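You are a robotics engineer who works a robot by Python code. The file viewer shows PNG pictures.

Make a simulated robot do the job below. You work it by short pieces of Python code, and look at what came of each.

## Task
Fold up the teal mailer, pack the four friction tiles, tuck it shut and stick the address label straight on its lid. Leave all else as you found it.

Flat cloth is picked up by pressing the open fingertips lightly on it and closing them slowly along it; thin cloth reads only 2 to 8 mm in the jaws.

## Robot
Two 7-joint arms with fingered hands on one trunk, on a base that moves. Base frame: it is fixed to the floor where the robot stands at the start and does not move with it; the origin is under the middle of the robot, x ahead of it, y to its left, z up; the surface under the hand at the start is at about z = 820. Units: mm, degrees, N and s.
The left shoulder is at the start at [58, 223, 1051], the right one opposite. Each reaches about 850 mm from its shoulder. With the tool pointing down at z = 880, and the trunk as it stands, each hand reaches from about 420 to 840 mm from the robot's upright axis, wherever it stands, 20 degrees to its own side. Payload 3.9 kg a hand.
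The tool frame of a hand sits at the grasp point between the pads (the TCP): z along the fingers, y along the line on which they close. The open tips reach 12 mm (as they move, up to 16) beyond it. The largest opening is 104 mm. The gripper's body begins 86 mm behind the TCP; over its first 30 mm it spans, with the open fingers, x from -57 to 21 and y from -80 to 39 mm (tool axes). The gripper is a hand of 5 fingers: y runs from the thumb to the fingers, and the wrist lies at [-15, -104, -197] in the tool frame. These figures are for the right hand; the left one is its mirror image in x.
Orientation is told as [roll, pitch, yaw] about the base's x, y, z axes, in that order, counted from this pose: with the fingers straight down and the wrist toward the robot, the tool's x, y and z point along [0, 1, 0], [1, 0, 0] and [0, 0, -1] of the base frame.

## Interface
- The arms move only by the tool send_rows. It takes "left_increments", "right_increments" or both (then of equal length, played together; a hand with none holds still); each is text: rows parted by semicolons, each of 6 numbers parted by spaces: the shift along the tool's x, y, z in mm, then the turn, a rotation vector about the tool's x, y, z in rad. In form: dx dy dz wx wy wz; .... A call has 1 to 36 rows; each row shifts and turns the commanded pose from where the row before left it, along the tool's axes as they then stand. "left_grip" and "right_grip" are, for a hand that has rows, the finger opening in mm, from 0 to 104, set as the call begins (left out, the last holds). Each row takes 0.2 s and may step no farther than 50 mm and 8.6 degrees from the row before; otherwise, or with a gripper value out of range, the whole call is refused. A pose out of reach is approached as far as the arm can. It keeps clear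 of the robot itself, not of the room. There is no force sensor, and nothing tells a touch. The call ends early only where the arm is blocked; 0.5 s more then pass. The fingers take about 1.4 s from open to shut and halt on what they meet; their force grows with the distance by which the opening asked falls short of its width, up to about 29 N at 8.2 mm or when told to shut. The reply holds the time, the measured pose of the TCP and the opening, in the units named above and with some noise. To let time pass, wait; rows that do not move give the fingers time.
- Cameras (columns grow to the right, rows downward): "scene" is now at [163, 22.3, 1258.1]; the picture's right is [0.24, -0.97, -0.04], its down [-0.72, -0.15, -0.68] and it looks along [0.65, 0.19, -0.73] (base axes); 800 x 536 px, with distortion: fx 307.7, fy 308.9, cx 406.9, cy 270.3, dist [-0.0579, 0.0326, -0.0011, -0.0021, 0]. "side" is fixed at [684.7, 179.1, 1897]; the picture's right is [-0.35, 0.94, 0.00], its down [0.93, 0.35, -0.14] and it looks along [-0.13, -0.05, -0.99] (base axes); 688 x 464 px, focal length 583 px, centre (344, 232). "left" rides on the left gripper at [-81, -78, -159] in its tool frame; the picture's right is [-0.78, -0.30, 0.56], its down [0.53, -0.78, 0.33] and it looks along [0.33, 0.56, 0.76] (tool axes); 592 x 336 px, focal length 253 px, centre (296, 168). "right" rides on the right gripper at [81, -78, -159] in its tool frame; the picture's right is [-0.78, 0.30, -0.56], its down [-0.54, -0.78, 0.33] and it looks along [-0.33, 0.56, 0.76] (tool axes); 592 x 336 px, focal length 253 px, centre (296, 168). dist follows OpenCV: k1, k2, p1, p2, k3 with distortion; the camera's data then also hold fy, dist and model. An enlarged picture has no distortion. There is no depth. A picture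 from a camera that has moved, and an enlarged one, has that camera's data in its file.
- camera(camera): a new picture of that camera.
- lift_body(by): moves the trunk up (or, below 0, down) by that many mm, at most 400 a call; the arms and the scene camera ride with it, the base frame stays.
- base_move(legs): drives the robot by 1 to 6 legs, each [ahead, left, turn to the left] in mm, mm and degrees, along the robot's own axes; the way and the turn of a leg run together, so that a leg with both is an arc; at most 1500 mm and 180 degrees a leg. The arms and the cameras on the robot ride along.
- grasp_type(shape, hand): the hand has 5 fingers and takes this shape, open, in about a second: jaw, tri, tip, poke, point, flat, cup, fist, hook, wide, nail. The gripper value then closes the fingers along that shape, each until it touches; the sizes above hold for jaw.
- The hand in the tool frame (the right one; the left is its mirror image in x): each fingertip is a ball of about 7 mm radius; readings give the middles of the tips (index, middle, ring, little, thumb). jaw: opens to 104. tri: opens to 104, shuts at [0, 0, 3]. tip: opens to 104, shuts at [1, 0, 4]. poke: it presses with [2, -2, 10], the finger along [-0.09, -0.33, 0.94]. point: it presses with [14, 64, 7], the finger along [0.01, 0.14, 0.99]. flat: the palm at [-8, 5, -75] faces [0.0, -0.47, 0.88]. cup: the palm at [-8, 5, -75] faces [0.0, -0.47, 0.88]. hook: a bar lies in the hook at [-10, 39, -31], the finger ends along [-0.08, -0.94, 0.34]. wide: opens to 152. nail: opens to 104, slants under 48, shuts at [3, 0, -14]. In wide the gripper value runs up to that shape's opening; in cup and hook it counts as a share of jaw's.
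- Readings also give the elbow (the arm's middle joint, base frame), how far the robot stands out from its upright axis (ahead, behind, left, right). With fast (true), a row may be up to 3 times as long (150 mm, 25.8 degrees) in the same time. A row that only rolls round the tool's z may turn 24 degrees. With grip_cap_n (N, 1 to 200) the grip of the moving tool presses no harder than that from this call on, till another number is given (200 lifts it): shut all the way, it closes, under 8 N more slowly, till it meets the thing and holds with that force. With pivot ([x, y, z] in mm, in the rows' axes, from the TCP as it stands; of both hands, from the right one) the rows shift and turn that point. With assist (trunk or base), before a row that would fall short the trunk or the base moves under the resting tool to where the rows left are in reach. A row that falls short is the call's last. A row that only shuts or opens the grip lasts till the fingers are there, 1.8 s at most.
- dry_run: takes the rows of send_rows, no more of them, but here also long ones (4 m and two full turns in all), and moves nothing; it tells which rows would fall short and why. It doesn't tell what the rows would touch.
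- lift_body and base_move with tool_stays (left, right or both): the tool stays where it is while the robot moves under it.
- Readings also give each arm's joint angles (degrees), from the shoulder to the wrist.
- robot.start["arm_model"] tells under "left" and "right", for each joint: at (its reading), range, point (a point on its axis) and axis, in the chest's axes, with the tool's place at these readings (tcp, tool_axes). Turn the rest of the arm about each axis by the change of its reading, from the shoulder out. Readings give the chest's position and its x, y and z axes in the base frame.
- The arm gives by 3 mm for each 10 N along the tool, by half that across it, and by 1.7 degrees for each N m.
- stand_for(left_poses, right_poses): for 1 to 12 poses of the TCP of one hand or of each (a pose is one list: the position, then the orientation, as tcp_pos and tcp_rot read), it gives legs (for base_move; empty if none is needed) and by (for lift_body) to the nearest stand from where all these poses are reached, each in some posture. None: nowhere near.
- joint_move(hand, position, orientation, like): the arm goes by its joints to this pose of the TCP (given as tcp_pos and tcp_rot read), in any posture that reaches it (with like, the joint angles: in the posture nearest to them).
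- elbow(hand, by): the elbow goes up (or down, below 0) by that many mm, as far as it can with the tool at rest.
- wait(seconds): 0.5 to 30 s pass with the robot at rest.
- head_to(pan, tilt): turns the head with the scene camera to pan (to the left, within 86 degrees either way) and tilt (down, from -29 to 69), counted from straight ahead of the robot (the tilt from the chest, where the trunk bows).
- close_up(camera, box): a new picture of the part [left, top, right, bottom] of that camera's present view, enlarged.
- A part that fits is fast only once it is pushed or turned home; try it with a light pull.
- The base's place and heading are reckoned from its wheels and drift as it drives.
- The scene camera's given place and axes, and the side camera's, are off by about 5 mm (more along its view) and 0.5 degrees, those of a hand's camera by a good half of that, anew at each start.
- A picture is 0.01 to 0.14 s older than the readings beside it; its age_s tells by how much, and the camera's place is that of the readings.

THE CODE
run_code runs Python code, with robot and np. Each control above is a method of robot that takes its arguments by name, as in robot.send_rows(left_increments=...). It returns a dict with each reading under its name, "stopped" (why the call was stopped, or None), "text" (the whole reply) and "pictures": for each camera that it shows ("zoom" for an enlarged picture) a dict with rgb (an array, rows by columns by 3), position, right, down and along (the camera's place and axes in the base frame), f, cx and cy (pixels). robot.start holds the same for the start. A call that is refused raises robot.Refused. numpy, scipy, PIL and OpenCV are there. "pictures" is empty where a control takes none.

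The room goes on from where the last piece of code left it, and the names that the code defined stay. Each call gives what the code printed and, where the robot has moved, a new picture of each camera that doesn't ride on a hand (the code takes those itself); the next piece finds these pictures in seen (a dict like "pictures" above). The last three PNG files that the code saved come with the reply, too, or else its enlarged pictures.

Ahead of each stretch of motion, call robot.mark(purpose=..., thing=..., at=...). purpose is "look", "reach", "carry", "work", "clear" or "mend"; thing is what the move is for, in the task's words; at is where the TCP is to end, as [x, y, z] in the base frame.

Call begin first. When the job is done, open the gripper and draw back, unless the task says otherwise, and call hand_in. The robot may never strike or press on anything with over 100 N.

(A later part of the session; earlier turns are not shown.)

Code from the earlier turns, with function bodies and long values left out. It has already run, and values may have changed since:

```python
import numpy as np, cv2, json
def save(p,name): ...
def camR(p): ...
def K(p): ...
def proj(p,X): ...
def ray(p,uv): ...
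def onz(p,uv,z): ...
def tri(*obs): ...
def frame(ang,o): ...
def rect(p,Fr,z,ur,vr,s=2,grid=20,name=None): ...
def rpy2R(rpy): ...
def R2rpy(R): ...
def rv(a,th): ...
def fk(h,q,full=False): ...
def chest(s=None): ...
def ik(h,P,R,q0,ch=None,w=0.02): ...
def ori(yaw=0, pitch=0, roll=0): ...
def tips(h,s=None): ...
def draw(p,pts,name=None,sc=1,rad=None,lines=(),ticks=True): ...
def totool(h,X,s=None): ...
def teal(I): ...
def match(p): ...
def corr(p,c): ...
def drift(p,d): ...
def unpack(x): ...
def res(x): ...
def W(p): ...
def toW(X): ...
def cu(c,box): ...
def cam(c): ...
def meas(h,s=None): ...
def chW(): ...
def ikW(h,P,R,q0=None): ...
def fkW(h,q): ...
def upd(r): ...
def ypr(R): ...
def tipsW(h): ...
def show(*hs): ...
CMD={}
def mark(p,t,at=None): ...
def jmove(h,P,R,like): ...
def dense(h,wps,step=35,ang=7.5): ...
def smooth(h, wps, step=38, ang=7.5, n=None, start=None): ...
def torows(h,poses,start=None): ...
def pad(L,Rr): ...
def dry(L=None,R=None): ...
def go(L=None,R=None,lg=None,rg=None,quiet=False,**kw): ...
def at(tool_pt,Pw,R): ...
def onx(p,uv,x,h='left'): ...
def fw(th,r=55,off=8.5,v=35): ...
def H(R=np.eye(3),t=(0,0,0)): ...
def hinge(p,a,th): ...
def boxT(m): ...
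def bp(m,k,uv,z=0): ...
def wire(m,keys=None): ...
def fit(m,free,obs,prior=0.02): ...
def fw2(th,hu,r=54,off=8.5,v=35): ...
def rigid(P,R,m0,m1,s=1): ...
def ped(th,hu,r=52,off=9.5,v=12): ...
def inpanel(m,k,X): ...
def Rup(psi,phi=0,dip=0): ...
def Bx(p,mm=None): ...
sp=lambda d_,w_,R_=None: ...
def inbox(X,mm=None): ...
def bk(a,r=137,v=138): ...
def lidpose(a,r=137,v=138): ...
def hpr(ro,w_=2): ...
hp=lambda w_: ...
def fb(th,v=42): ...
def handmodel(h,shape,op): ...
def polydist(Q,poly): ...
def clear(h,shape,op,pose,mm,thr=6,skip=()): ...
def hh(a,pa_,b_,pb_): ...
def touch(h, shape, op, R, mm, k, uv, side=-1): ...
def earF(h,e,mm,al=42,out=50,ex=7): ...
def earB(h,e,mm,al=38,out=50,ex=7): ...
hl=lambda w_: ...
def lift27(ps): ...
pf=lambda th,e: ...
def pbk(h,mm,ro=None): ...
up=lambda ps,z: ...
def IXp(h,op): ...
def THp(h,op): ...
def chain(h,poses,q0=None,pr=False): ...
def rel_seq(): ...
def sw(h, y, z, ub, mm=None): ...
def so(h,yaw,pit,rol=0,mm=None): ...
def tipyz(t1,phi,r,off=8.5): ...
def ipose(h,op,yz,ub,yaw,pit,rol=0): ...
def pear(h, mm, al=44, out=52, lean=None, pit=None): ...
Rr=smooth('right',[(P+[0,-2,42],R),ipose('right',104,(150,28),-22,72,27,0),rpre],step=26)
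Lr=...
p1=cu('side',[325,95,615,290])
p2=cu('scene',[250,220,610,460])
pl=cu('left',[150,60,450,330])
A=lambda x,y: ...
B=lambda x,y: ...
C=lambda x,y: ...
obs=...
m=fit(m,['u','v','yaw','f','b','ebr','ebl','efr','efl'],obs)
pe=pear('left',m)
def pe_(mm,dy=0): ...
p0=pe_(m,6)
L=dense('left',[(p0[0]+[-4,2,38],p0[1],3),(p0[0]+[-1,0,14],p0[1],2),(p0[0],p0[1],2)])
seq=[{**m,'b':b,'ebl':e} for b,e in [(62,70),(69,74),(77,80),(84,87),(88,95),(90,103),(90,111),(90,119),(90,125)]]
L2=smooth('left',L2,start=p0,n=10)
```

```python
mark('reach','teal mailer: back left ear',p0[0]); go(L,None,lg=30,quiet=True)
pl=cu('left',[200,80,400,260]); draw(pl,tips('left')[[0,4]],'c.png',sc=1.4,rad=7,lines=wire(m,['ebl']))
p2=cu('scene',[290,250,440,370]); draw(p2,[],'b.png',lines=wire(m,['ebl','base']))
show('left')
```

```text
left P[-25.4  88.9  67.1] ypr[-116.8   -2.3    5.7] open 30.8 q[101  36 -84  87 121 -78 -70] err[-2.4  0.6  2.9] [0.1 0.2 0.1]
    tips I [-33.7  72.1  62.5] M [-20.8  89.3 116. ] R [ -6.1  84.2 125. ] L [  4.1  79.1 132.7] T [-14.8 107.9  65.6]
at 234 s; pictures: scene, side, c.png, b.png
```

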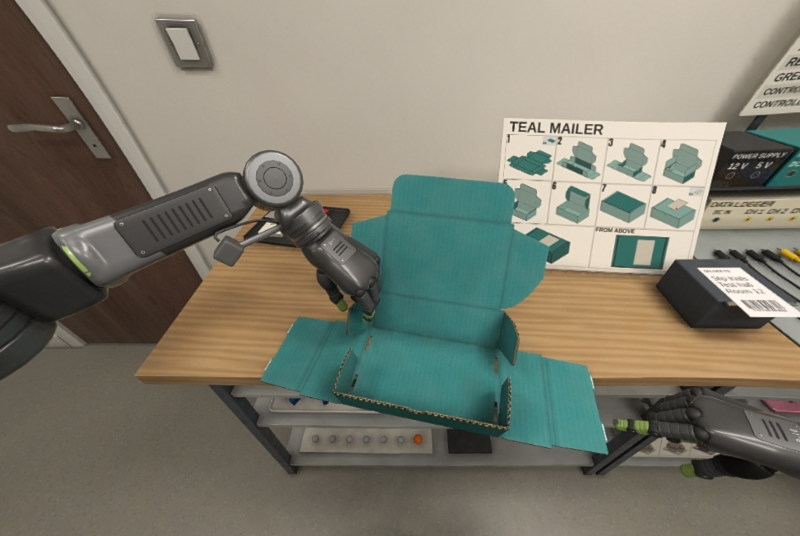

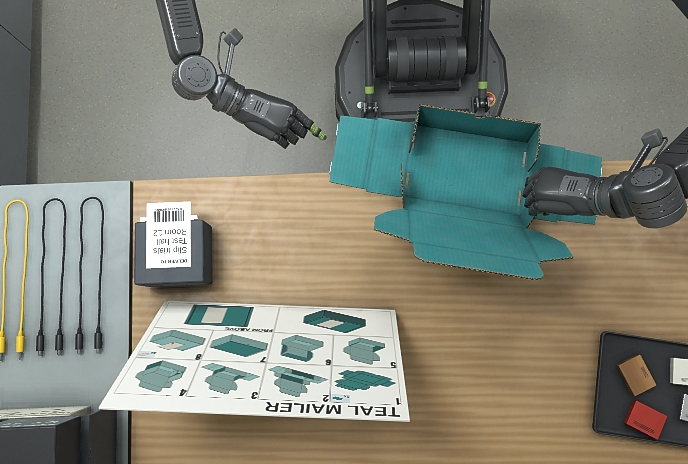

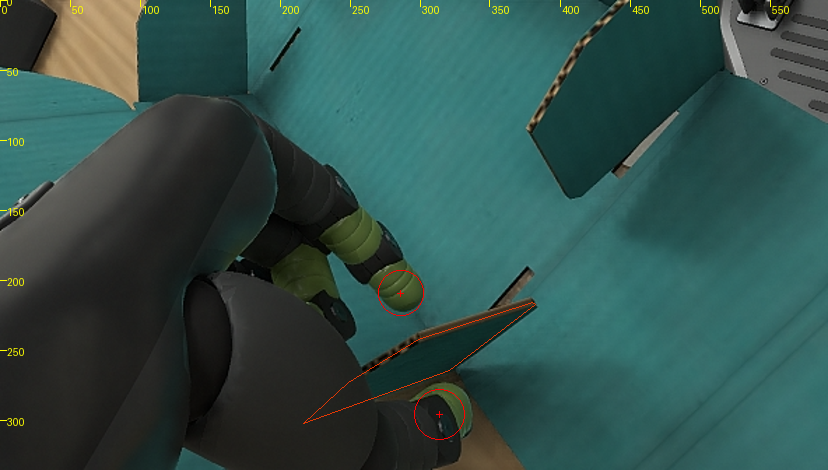

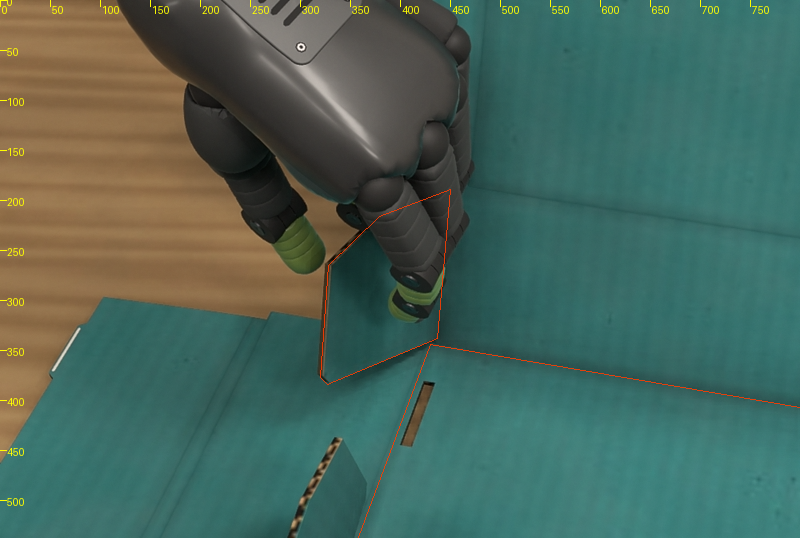

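```python
mark('work','teal mailer: hold the back wall upright by its ear',L2[-1][0]-[0,0,7])
go([p0]*3,None,lg=0,grip_cap_n=14,quiet=True)
go(L2+[(L2[-1][0]+[-1,0,-4],L2[-1][1]),(L2[-1][0]+[-1.5,0,-7],L2[-1][1])],None)
m={**m,'b':92,'ebl':125}
p1=cu('side',[325,95,615,290]); p2=cu('scene',[250,220,610,460])
draw(p1,[],'a.png',sc=1.5,lines=wire(m));draw(p2,[],'b.png',sc=1.3,lines=wire(m))
pl=cu('left',[150,60,450,330]); draw(pl,tips('left')[[0,4]],'c.png',sc=1.6,rad=7,lines=wire(m,['efl','ebl','base','f','b']))
```

```text
left P[-59.2  46.3  45.3] ypr[-68.4  12.5  18.7] open 0.0 q[ 94  49 -88 127  55 -46  17] err[-2.1  0.4  7.1] [ 0.1 -0.4  0.2]
    tips I [-57.3  40.9  42.6] M [-74.3  56.4 101.2] R [-64.4  65.9 113.1] L [-56.3  72.8 121.4] T [-60.6  52.6  41.4]
at 240 s; pictures: scene, side, a.png, b.png, c.png
```

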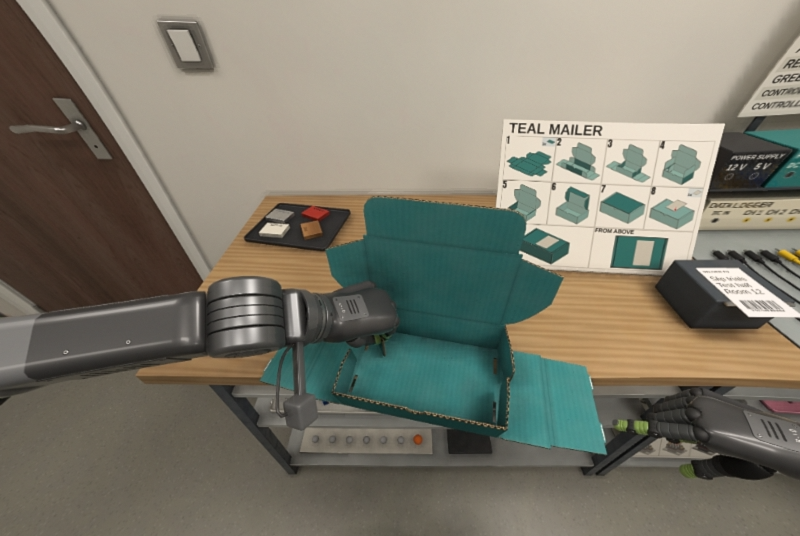

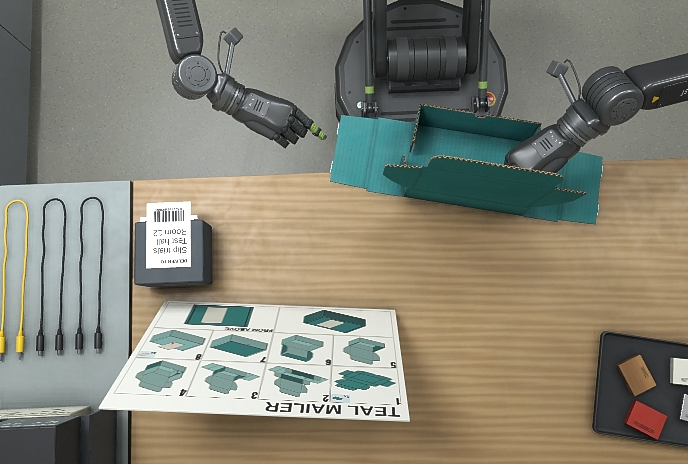

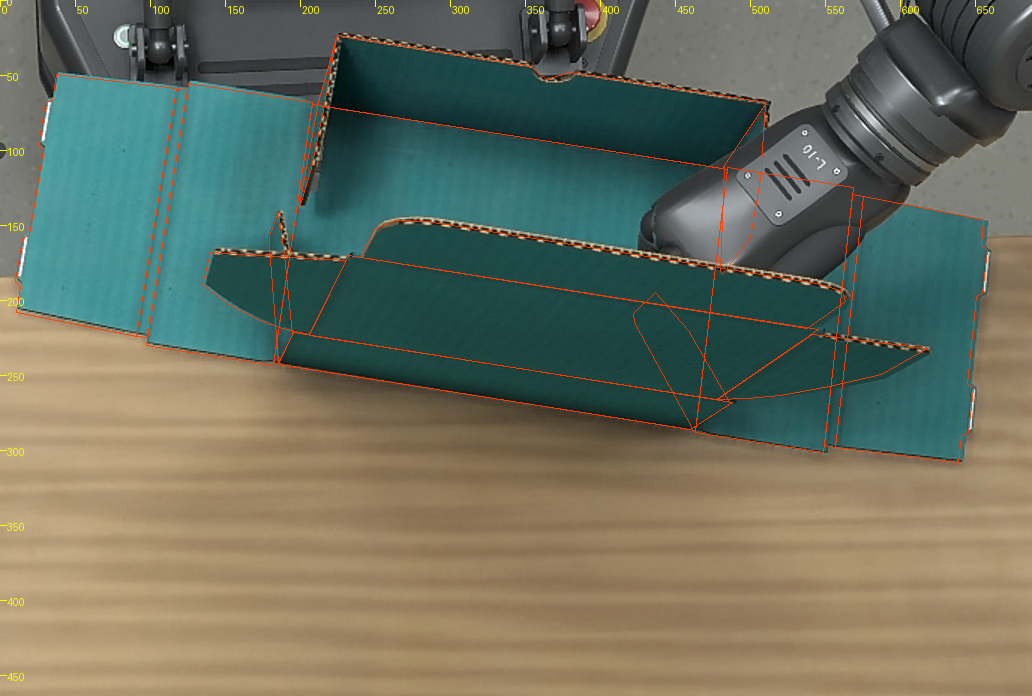

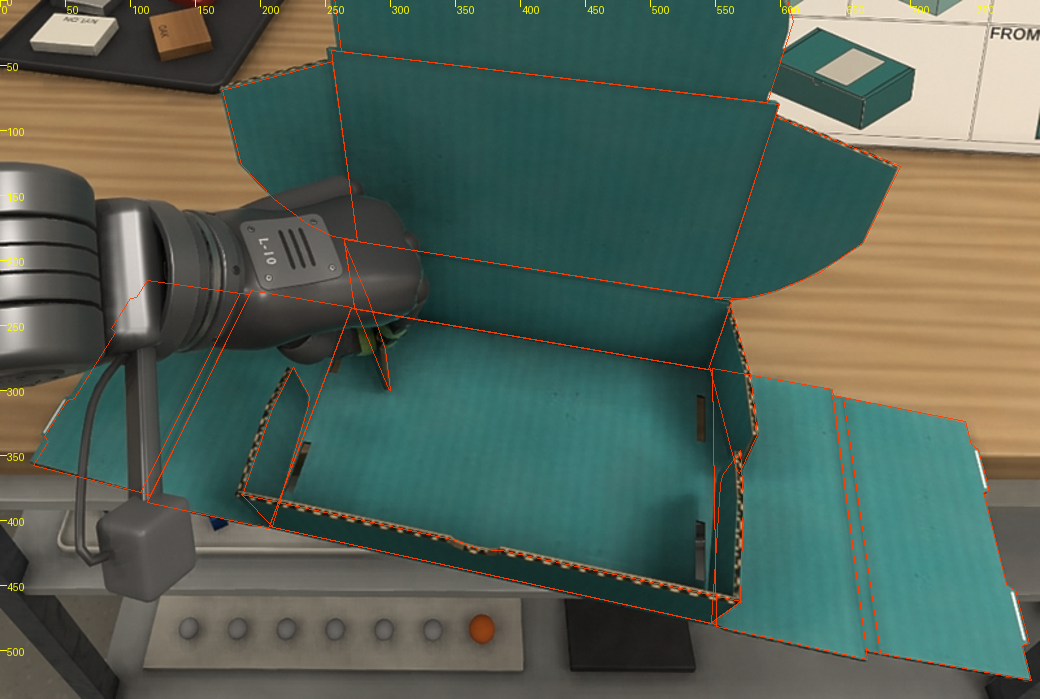

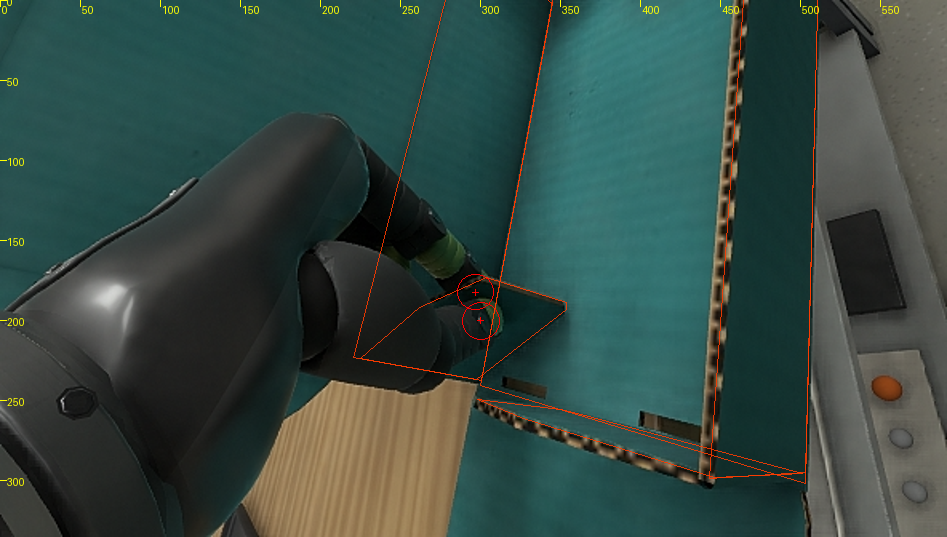

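```python
def stage(h,t1,phi,r,op,ub,yaw,pit,rol=0,bl=0,off=8.5):
    P,R=ipose(h,op,tipyz(t1,phi,r,off),ub,yaw,pit,rol); return (P+R@[0,bl,0],R)
def mside(h,t1,phi,mm=None):
    c=h[0]; mm=mm or m; return {**mm,c+'1':t1,c+'2':phi/2,c+'3':phi/2}
h='right'
hk=ipose(h,104,(126,-24),-24,78,28,0)
Bst=[(0,0,50,104,-22,79,28,0,0),(15,0,50,104,-19,81,28,1,0),(30,0,50,104,-16,84,28,3,0),(45,0,49,104,-13,87,28,5,1),(60,0,48,104,-11,90,28,7,2)]
Cst=[(75,0,47,89,-10,90,28,8,4),(90,2,47,74,-10,90,28,8,5),(92,22,46,60,-10,90,28,8,5),(92,44,45,58,-10,90,28,8,5),(92,66,44,58,-10,90,28,8,5),(92,82,43,58,-10,90,27,8,5),(92,92,42,58,-10,90,26,8,5)]
RB=dense(h,[(*ipose(h,104,(150,-14),-29,77,27,0),1),(*hk,2)])+[stage(h,*x) for x in Bst]; RC=[stage(h,*x) for x in Cst]
for a in RB[:3]: print(a[0].round(),clear(h,'tip',104,a,m))
for x,a in zip(Bst+Cst,RB[3:]+RC): print(x[:2],a[0].round(),clear(h,'tip',x[3],a,mside(h,*x[:2])),hh(('tip',2),CMD['left'],('tip',x[3]),a))
print(dry(None,RB+RC)[:100]); o=chain(h,RB+RC); print(o[2][0].round(),o[-1][0].round(),max(e for q,e in o))
print([round(np.linalg.norm(a[0]-b_[0])) for a,b_ in zip(RB+RC,(RB+RC)[1:])])
```

```text
[-202. -327.  -38.] 
[-196. -316.  -44.] r3:I1(z-17)
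[-191. -305.  -49.] r3:I-3(z-26)
(0, 0) [-188. -304.  -33.] r3:I-7(z-7) I-I:285
(15, 0) [-183. -303.   -0.] r3:I-9(z-12) I-I:275
(30, 0) [-175. -294.   31.] r3:I-5(z-17) I-I:261
(45, 0) [-166. -276.   57.] r3:I-2(z-12) I-I:241
(60, 0) [-156. -252.   78.] r3:I-1 I-I:215
(75, 0) [-148. -216.   96.] r3:I-3 I-I:185
(90, 2) [-140. -177.  107.] r3:I-4 I-I:152
(92, 22) [-135. -150.  108.] r3:I-3 I-I:130
(92, 44) [-131. -133.  100.] r3:I-1 I-I:113
(92, 66) [-129. -121.   87.] r3:I1 I-I:101
(92, 82) [-128. -116.   75.] efr:T4 r1:T4 r3:I2 I-I:97
(92, 92) [-128. -115.   68.] efr:T3 ebr:T4 r1:T4 r3:I3 I-I:96
every row is in reach
right fingertips at the last pose, as now bent (base frame): [[345.0, 268.0, 9
[ 114.  102. -132.  117.  152.  -42.  -98.] [ 120.   70. -120.  131.  125.  -18.  -49.] 0.0042986361082022854
[14, 14, 17, 33, 33, 34, 33, 41, 41, 27, 19, 18, 12, 7]
at 242 s; pictures: scene, side
```

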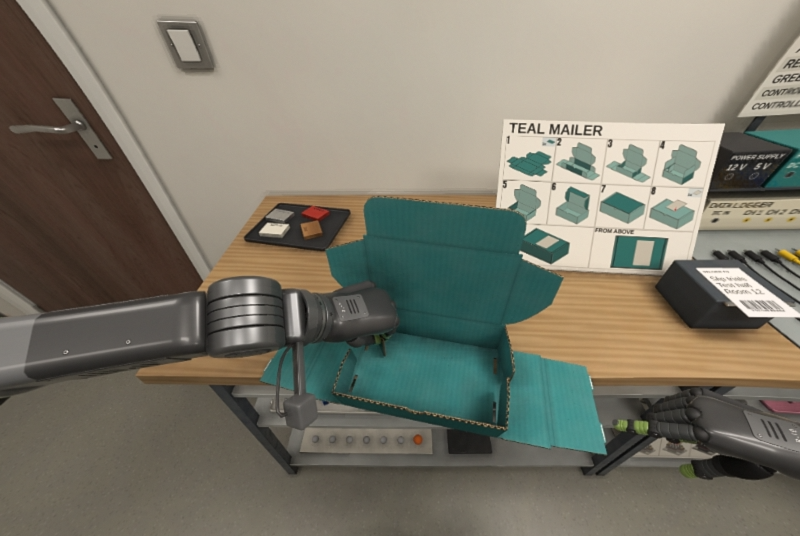

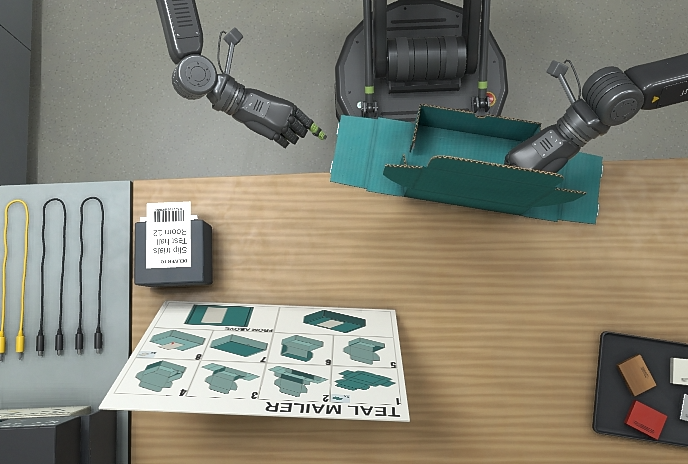

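```python
mark('work','teal mailer: raise the right side wall',RC[-1][0]); go(None,RB)
mm=mside('right',60,0)
p1=cu('side',[325,95,615,290]); p2=cu('scene',[380,240,650,450])
draw(p1,[],'a.png',sc=1.3,lines=wire(mm));draw(p2,tips('right')[[0,4]],'b.png',sc=1.3,rad=7,lines=wire(mm))
```

```text
right P[-155.4 -251.8   77.8] ypr[78.3 27.9 -6.7] open 99.0 q[ 116   96 -110  123  144  -48  -76] err[ 0.8  0.4 -0.6] [-0.   0.3 -0.1]
    tips I [-143.8 -197.2  105.8] M [-156.9 -277.9  117.8] R [-144.4 -288.   125.7] L [-134.7 -295.   132.1] T [-165.1 -301.8   48.4]
at 245 s; pictures: scene, side, a.png, b.png
```

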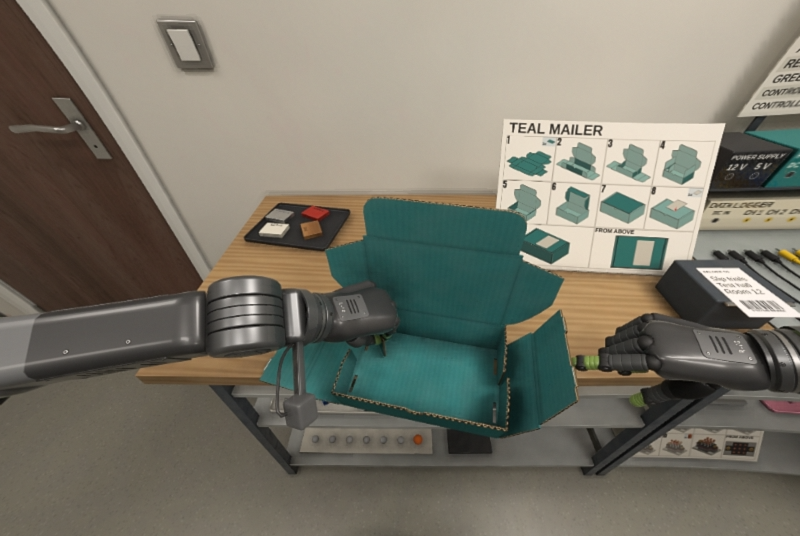

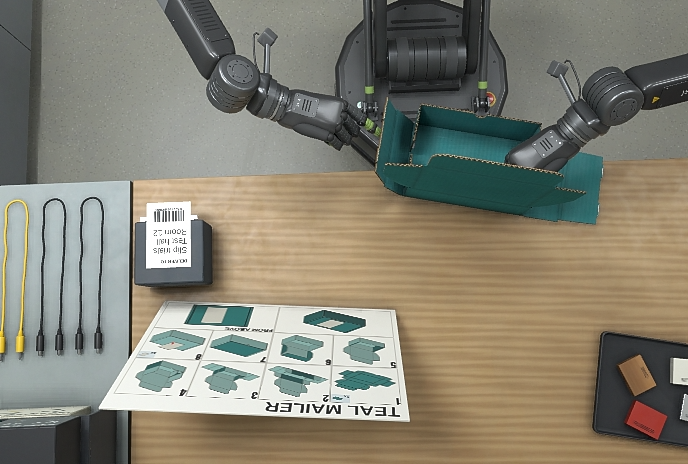

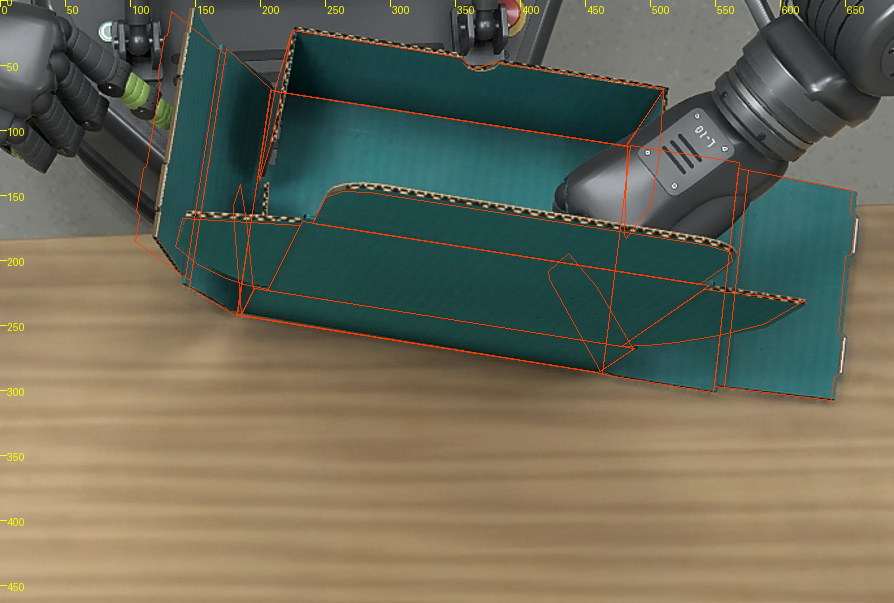

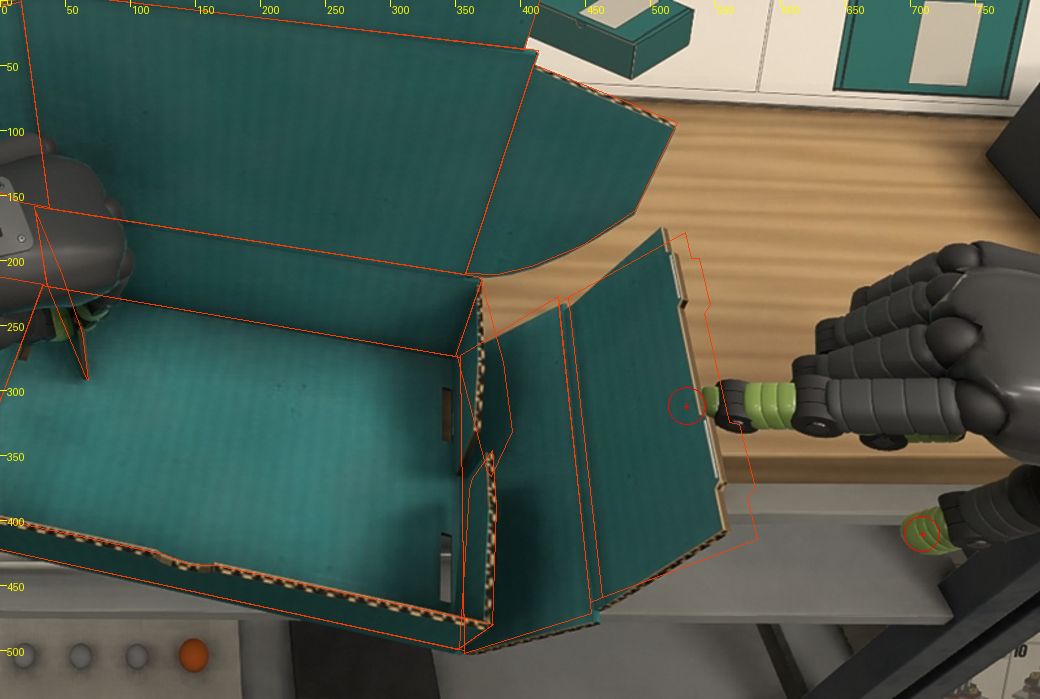

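```python
B=lambda x,y:np.array([x,y])/1.3
obs=[(p1,'r3',(66.5,-251.5),B(156,237)),(p1,'r1',(73,-180.5),B(184,284)),(p1,'r1',(-73,-180.5),B(221,46)),(p1,'wr',(252,-160),B(186,214)),(p1,'wl',(252,160),B(805,301)),(p1,'t',(340,-79),B(357,185)),(p1,'f',(-139,-110),B(295,29)),(p1,'f',(-139,110),B(668,89)),(p1,'l3',(66.5,251.5,1),B(834,400)),
(p2,'r3',(66.5,-251.5),B(665,228)),(p2,'r3',(-66.5,-251.5),B(727,532)),(p2,'r1',(-73,-180.5),B(600,624)),(p2,'r1',(73,-180.5),B(562,305)),(p2,'wr',(252,-160),B(677,123)),(p2,'lid',(279,-102),B(539,51)),(p2,'ebr',(79,-178),B(458,475))]
mf=fit({**m,'r1':57,'r2':7,'r3':7,'ebr':90},['u','v','yaw','b','lid','wr','r1','r2','r3','ebr'],obs)
P,R=meas('left'); piv=P+R@[0,0,3.5]
for d in (0,4,8,10,12,14,16):
    Rn=rv(rv([0,0,1],m['yaw'])@[0,1,0],d)@R; ps=at([0,0,3.5],piv,Rn)
    print(d,[clear('left','tip',2,ps,{**mf,'b':91.5,'lid':l},thr=9,skip=('ebl','efl')) for l in (0,-10)])
```

```text
{'u': -101.2, 'v': -26.2, 'yaw': -11.8, 'b': 90.2, 'lid': 2.7, 'wr': 0.1, 'r1': 56.0, 'r2': 12.5, 'r3': 3.8, 'ebr': 89.7} res [1.3 0.3 0.6 1.  0.2 6.9 0.5 0.9 0.8 0.9 0.6 0.8 1.3 1.3 1.4 0. ]
0 ['', '']
4 ['lid:L5(z-45) wl:L8(z-45)', '']
8 ['lid:L1(z-45) wl:L4(z-45)', 'lid:L6(z-45) wl:L9(z-45)']
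10 ['lid:L-1(z-45) wl:L3(z-45)', 'lid:L4(z-45) wl:L7(z-45)']
12 ['lid:L-3(z-45) wl:L2(z-56)', 'lid:L2(z-45) wl:L5(z-45)']
14 ['lid:L-5(z-45) wl:L-0(z-77)', 'lid:L-0(z-45) wl:L4(z-45)']
16 ['lid:L-7(z-45) wl:L-3(z-82)', 'lid:L-2(z-45) wl:L2(z-45)']
at 245 s; pictures: none, as the robot has not moved
```

```python
m={**m,'u':-100.6,'v':-26.8,'yaw':-11.7,'ebr':90}
P,R=CMD['left']; piv=P+R@[0,0,3.5]; ax=rv([0,0,1],m['yaw'])@[0,1,0]
L=[at([0,0,3.5],piv+[0,0,z],rv(ax,d)@R) for d,z in ((4,0),(9,0.3),(13,0.6))]
mark('work','teal mailer: ease the lid back, clear of the side wall',L[-1][0]); go(L,None)
mm={**m,'r1':56,'r2':9,'r3':7}
p1=cu('side',[325,95,615,290]); p2=cu('scene',[290,220,620,450])
draw(p1,[],'a.png',sc=1.3,lines=wire(mm));draw(p2,[],'b.png',sc=1.3,lines=wire(mm))
```

```text
left P[-58.4  47.4  44.5] ypr[-66.8   5.    7.8] open 0.0 q[ 98  45 -88 118  76 -50   8] err[-2.1  1.6  5.4] [ 0.3 -0.3  0.1]
    tips I [-56.7  41.7  41. ] M [-60.7  54.7 102.8] R [-48.4  63.7 112.7] L [-38.5  70.1 119.2] T [-62.   53.4  40.9]
at 246 s; pictures: scene, side, a.png, b.png
```

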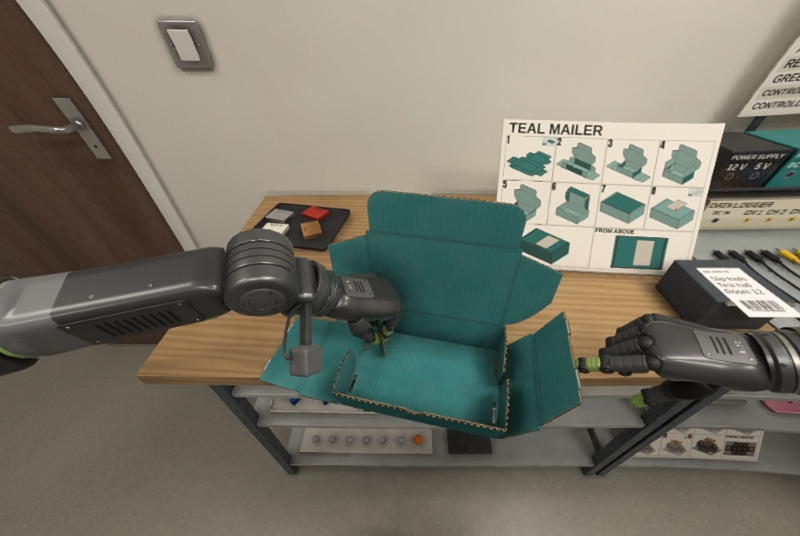

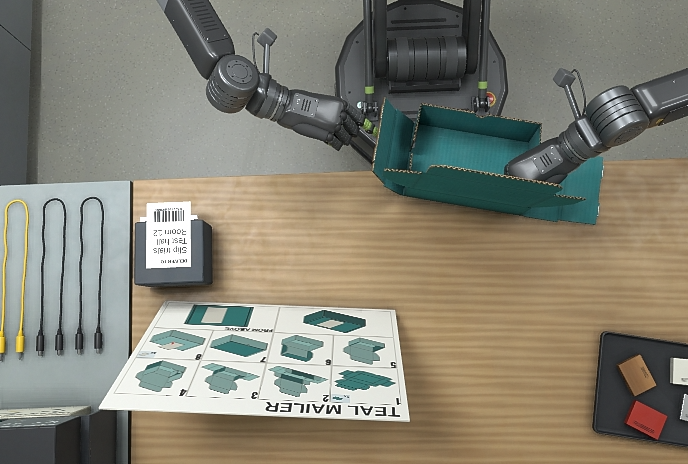

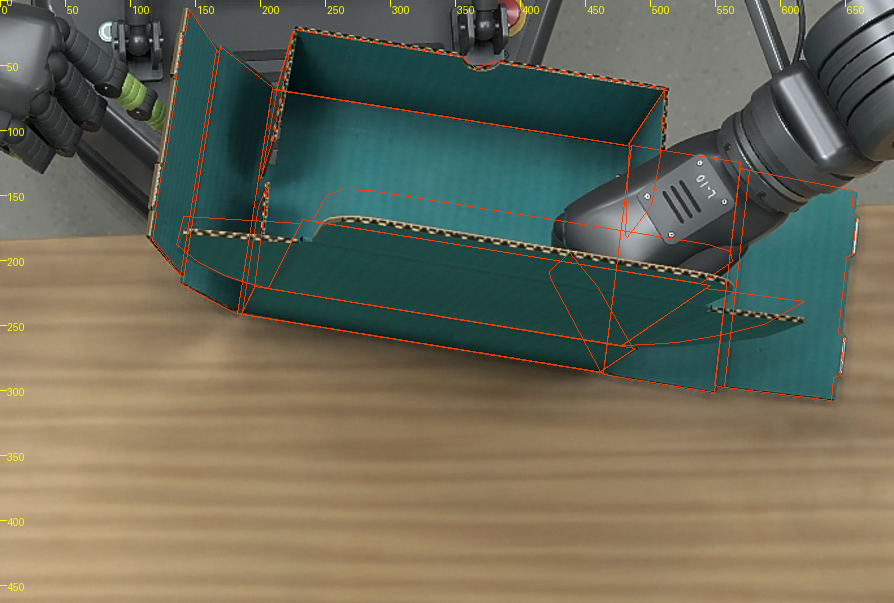

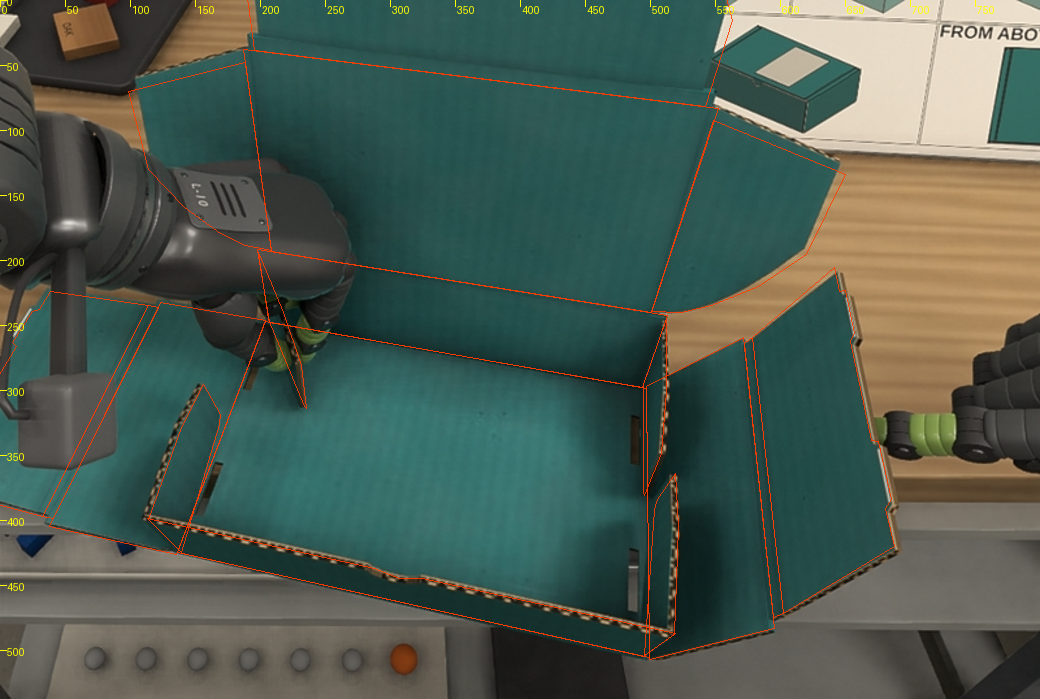

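```python
m['lid']=-5.5; mm['lid']=-5.5
p2=cu('scene',[480,300,600,400]); draw(p2,tips('right')[[0]],'a.png',sc=1.3,rad=7,lines=wire(mm,['b','lid','r3','r1']))
pr=cam('right'); draw(pr,tips('right')[[0,4]],'b.png',sc=2,rad=7,lines=wire(mm,['r3','r1','wr']))
show('right'); print(inpanel(mm,'r3',tipsW('right')[0]))
```

```text
right P[-154.9 -252.7   78.7] ypr[78.2 28.  -6.6] open 99.0 q[ 116   96 -110  123  145  -48  -76] err[ 1.3 -0.5  0.3] [ 0.1  0.3 -0.1]
    tips I [-144.4 -201.3  104.6] M [-156.3 -278.8  118.6] R [-143.8 -289.   126.5] L [-134.2 -296.   132.9] T [-164.7 -302.5   49.2]
[  -7.5 -234.5  -12.5]
at 247 s; pictures: a.png, b.png
```

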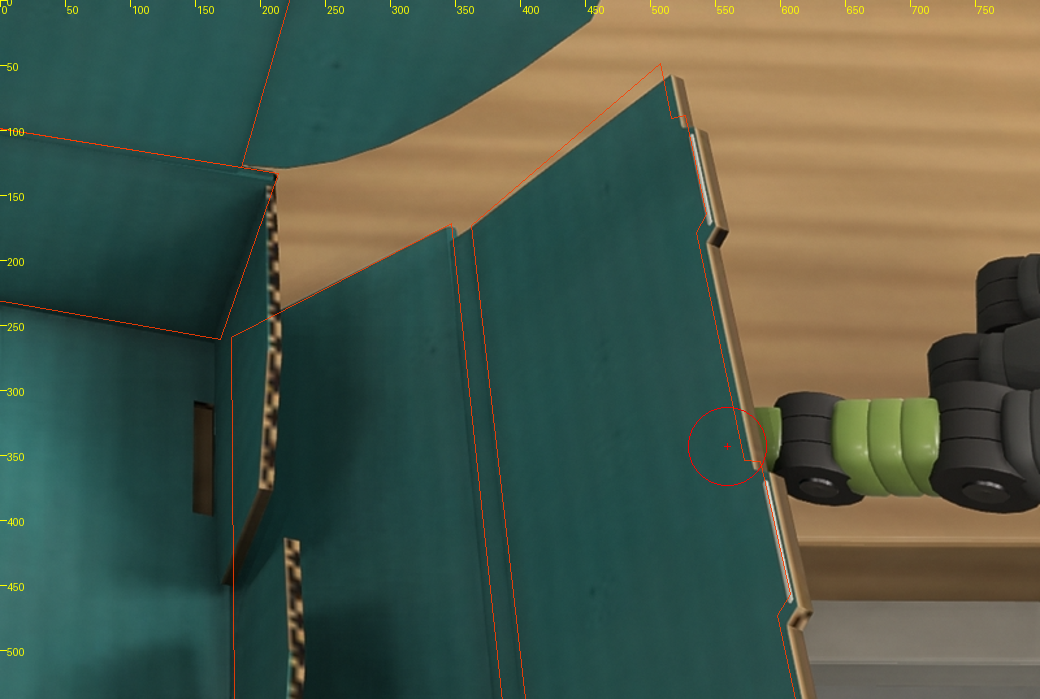

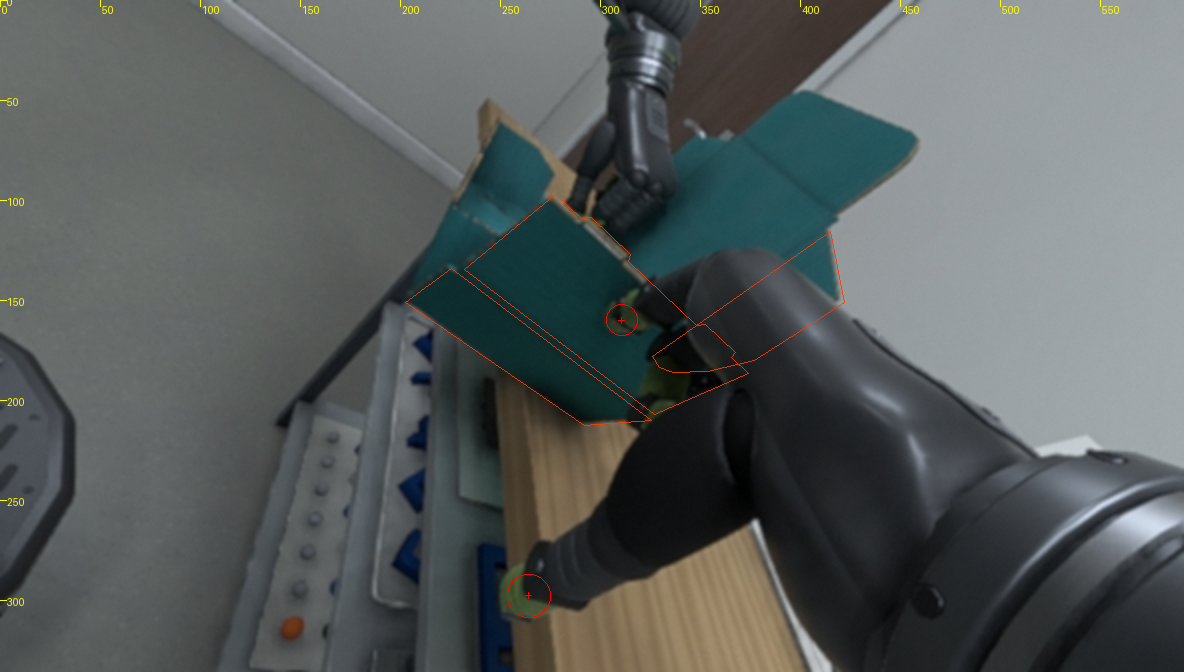

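```python
h='right'
Cst=[(70,8,47,92,-10,90,28,8,4),(82,12,47,77,-10,90,28,8,5),(91,20,46,62,-10,90,28,8,5),(92,36,45,58,-10,90,28,8,5)]
RC=[stage(h,*x) for x in Cst]
mark('work','teal mailer: raise the right side wall',RC[-1][0]); go(None,RC,rg=58,grip_cap_n=20); show('left')
mm=mside(h,92,36)
p1=cu('side',[325,95,615,290]); p2=cu('scene',[380,250,620,450])
draw(p1,[],'a.png',sc=1.3,lines=wire(mm));draw(p2,tips('right')[[0,4]],'b.png',sc=1.3,rad=7,lines=wire(mm))
pl=cam('left'); draw(pl,[],'c.png',sc=2)
```

```text
right P[-134.2 -138.5  104.7] ypr[78.3 27.9 -7.9] open 50.9 q[ 118   78 -111  131  130  -27  -52] err[-0.5 -0.8  1.1] [-0.1  0.1  0. ]
    tips I [-127.7 -108.4  117. ] M [-136.6 -164.4  144.7] R [-124.8 -175.2  152.5] L [-114.9 -181.7  159.6] T [-139.7 -168.3   86.4]
left P[-57.6  45.7  44.1] ypr[-66.7   5.3   7.9] open 0.0 q[ 98  45 -88 118  76 -50   8] err[-1.3 -0.1  5. ] [ 0.  -0.5  0.2]
    tips I [-55.9  39.9  40.6] M [-60.1  53.2 102.4] R [-47.9  62.2 112.2] L [-38.1  68.8 118.8] T [-61.2  51.6  40.5]
at 249 s; pictures: scene, side, a.png, b.png, c.png
```

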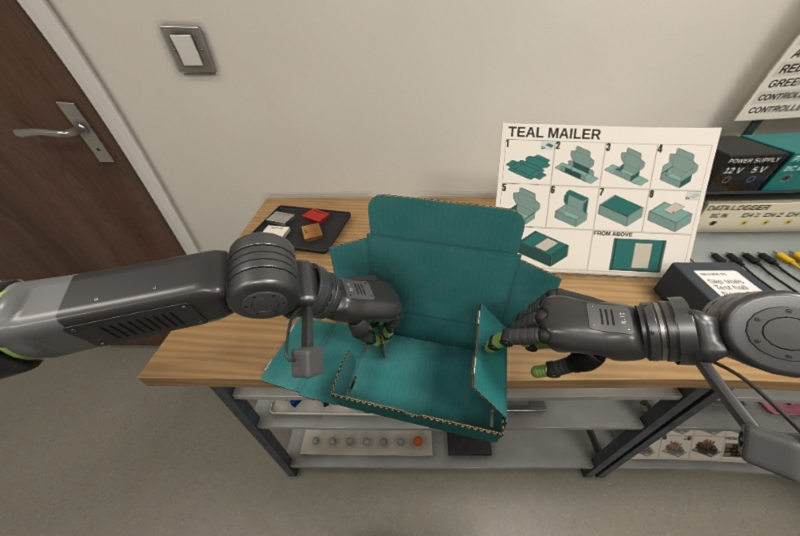

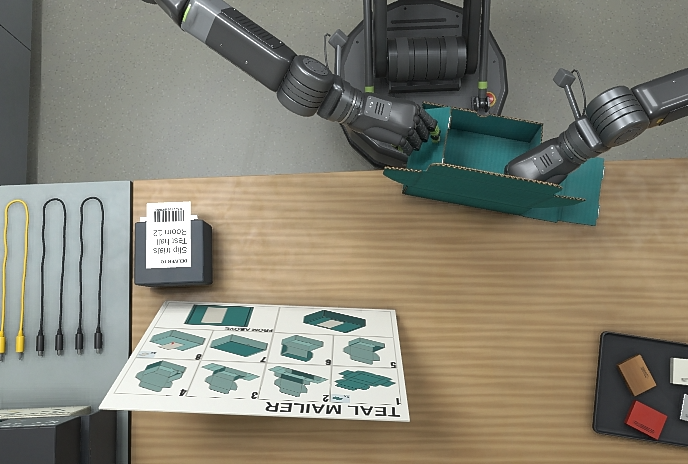

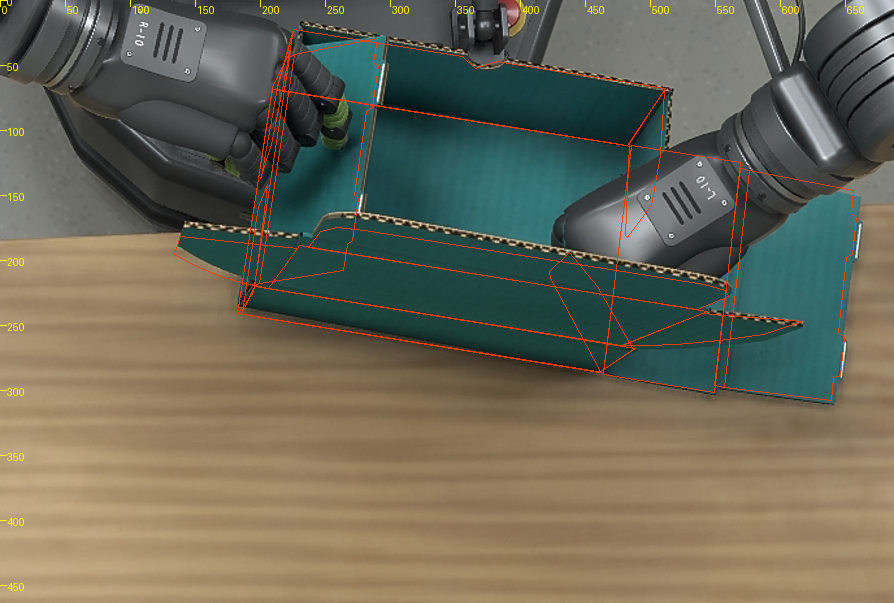

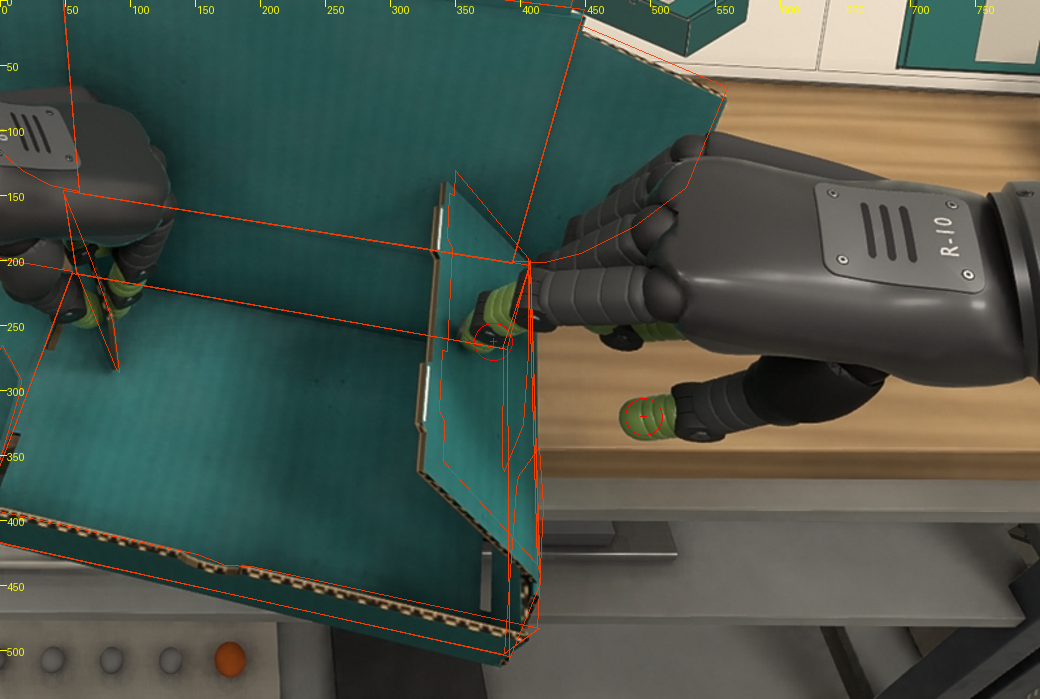

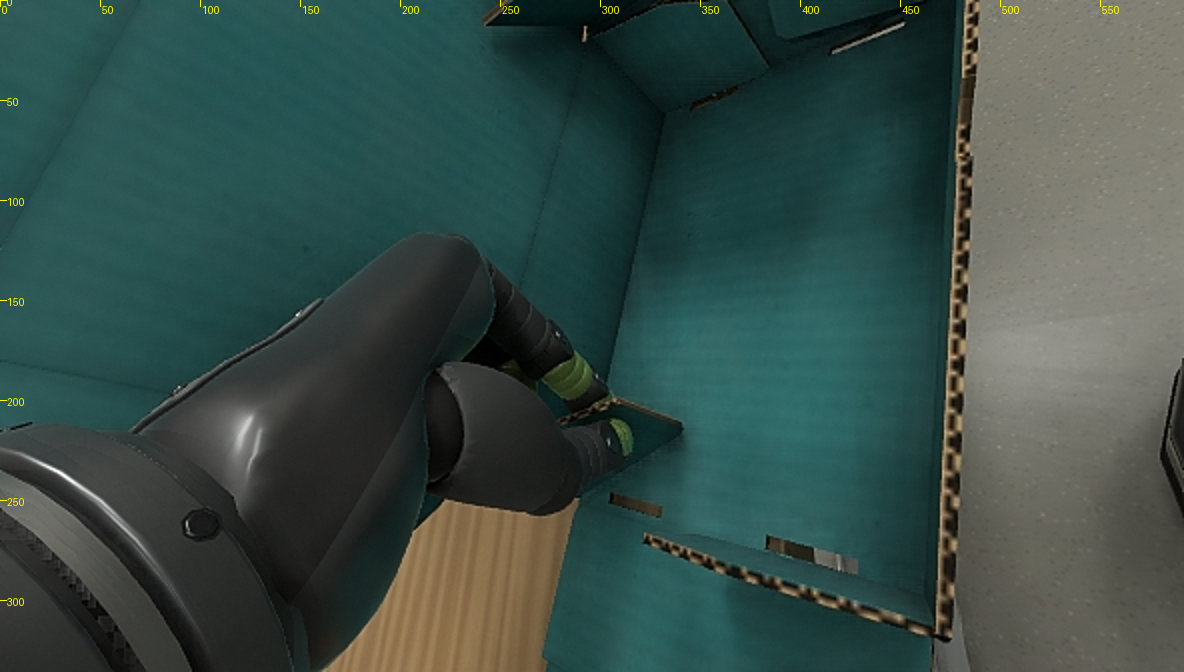

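```python
obs=[(p1,'f',(-139,-110),B(303,25)),(p1,'f',(-139,110),B(671,90)),(p1,'l3',(66.5,251.5,1),B(834,404)),(p1,'l3',(-66.5,251.5,1),B(860,197)),(p1,'r3',(-66.5,-251.5),B(387,36)),(p1,'wr',(252,-160),B(184,224)),(p1,'wl',(252,160),B(804,324)),(p1,'l1',(73,180.5,1),B(715,396)),
(p2,'r3',(66.5,-251.5),B(445,183)),(p2,'r3',(-66.5,-251.5),B(420,473)),(p2,'wr',(252,-160),B(726,99))]
mf=fit({**mm},['u','v','yaw','lid','r1','r2','r3'],obs,prior=0.1)
p3=cu('scene',[470,380,530,450]); draw(p3,[],'a.png',sc=1.2,lines=wire(mf,['r1','r3','f','efr']))
p4=cu('side',[410,95,470,140]); draw(p4,[],'b.png',sc=1.2,lines=wire(mf,['r1','r3','f']))
print([inpanel(mf,'r3',x) for x in tipsW('right')[[0]]])
```

```text
{'u': -102.1, 'v': -24.0, 'yaw': -12.9, 'lid': -5.1, 'r1': 89.6, 'r2': 22.1, 'r3': 22.2} res [1.1 1.1 1.4 0.3 0.9 0.6 0.6 0.7 0.4 0.6 0.6]
[array([  -6.1, -232.9,  -13. ])]
at 249 s; pictures: a.png, b.png
```

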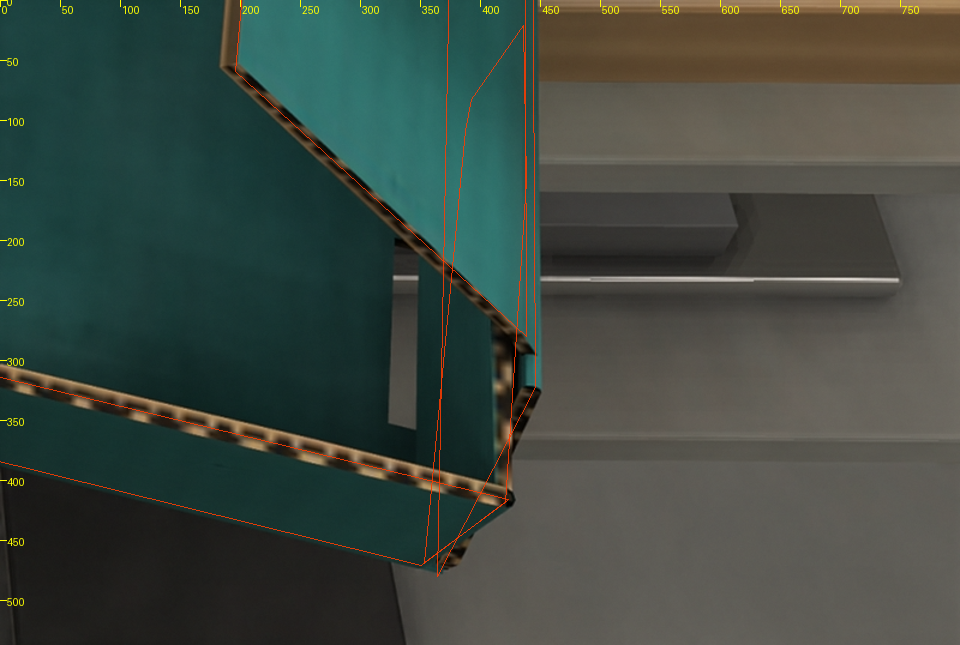

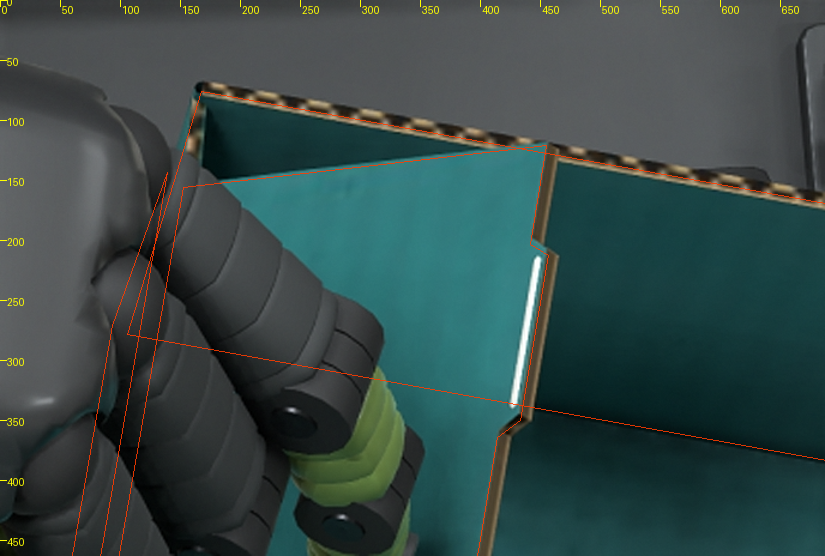

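```python
m={**mf}
def yz(h,X,mm=None):
    mm=mm or m; q=rv([0,0,1],-mm['yaw'])@(np.array(X)-[mm['u'],mm['v'],0]); s=1 if h=='left' else -1; return np.array([s*q[1]-112.5,q[2],q[0]])
Dst=[(90,60,44,58,-9,90,27,8,3,12),(90,78,42,58,-8,90,24,8,3,12),(90,94,41,58,-8,90,19,7,2,12),(90,108,41,58,-8,90,12,7,1,11),(90,120,42,58,-8,90,5,6,0,10),(90,130,44,58,-8,90,-1,6,0,9.5),(90,137,45,58,-8,90,-5,6,0,9)]
RD=[stage(h,*x) for x in Dst]
print(yz(h,CMD[h][0]))
for x,a in zip(Dst,RD): print(x[:2],'tcp',yz(h,a[0]).round(),'I',yz(h,a[0]+a[1]@IXp(h,58)).round(),'T',yz(h,a[0]+a[1]@THp(h,58)).round(),clear(h,'tip',58,a,mside(h,*x[:2])),hh(('tip',2),CMD['left'],('tip',58),a))
print(dry(None,RD)[:100]); o=chain(h,RD); print(o[2][0].round(),o[-1][0].round(),max(e for q,e in o))
```

```text
[  5.4 103.6  -5.4]
(90, 60) tcp [-5. 95. -9.] I [-38. 108.  -9.] T [27. 76. -9.] r3:I4 I-I:112
(90, 78) tcp [-12.  84.  -8.] I [-45.  95.  -8.] T [21. 67. -8.] r3:I5 I-I:105
(90, 94) tcp [-14.  74.  -8.] I [-48.  83.  -8.] T [20. 60. -8.] r3:I5 I-I:103
(90, 108) tcp [-13.  66.  -8.] I [-48.  71.  -8.] T [22. 56. -8.] r3:I4 I-I:104
(90, 120) tcp [-11.  60.  -8.] I [-47.  60.  -8.] T [25. 54. -7.] r3:I2 I-I:105
(90, 130) tcp [-10.  54.  -8.] I [-45.  51.  -8.] T [27. 52. -7.] r2:M5(z-30) r3:I1 I-I:105
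(90, 137) tcp [-8. 50. -8.] I [-43.  44.  -8.] T [29. 51. -7.] r2:M2(z-30) r3:I1 I-M:105
every row is in reach
right fingertips at the last pose, as now bent (base frame): [[347.0, 246.0, 8
[ 125.   68. -120.  132.  111.  -24.  -30.] [ 134.   50. -125.  128.  102.  -39.   -9.] 0.007608363527563561
at 249 s; pictures: scene, side
```

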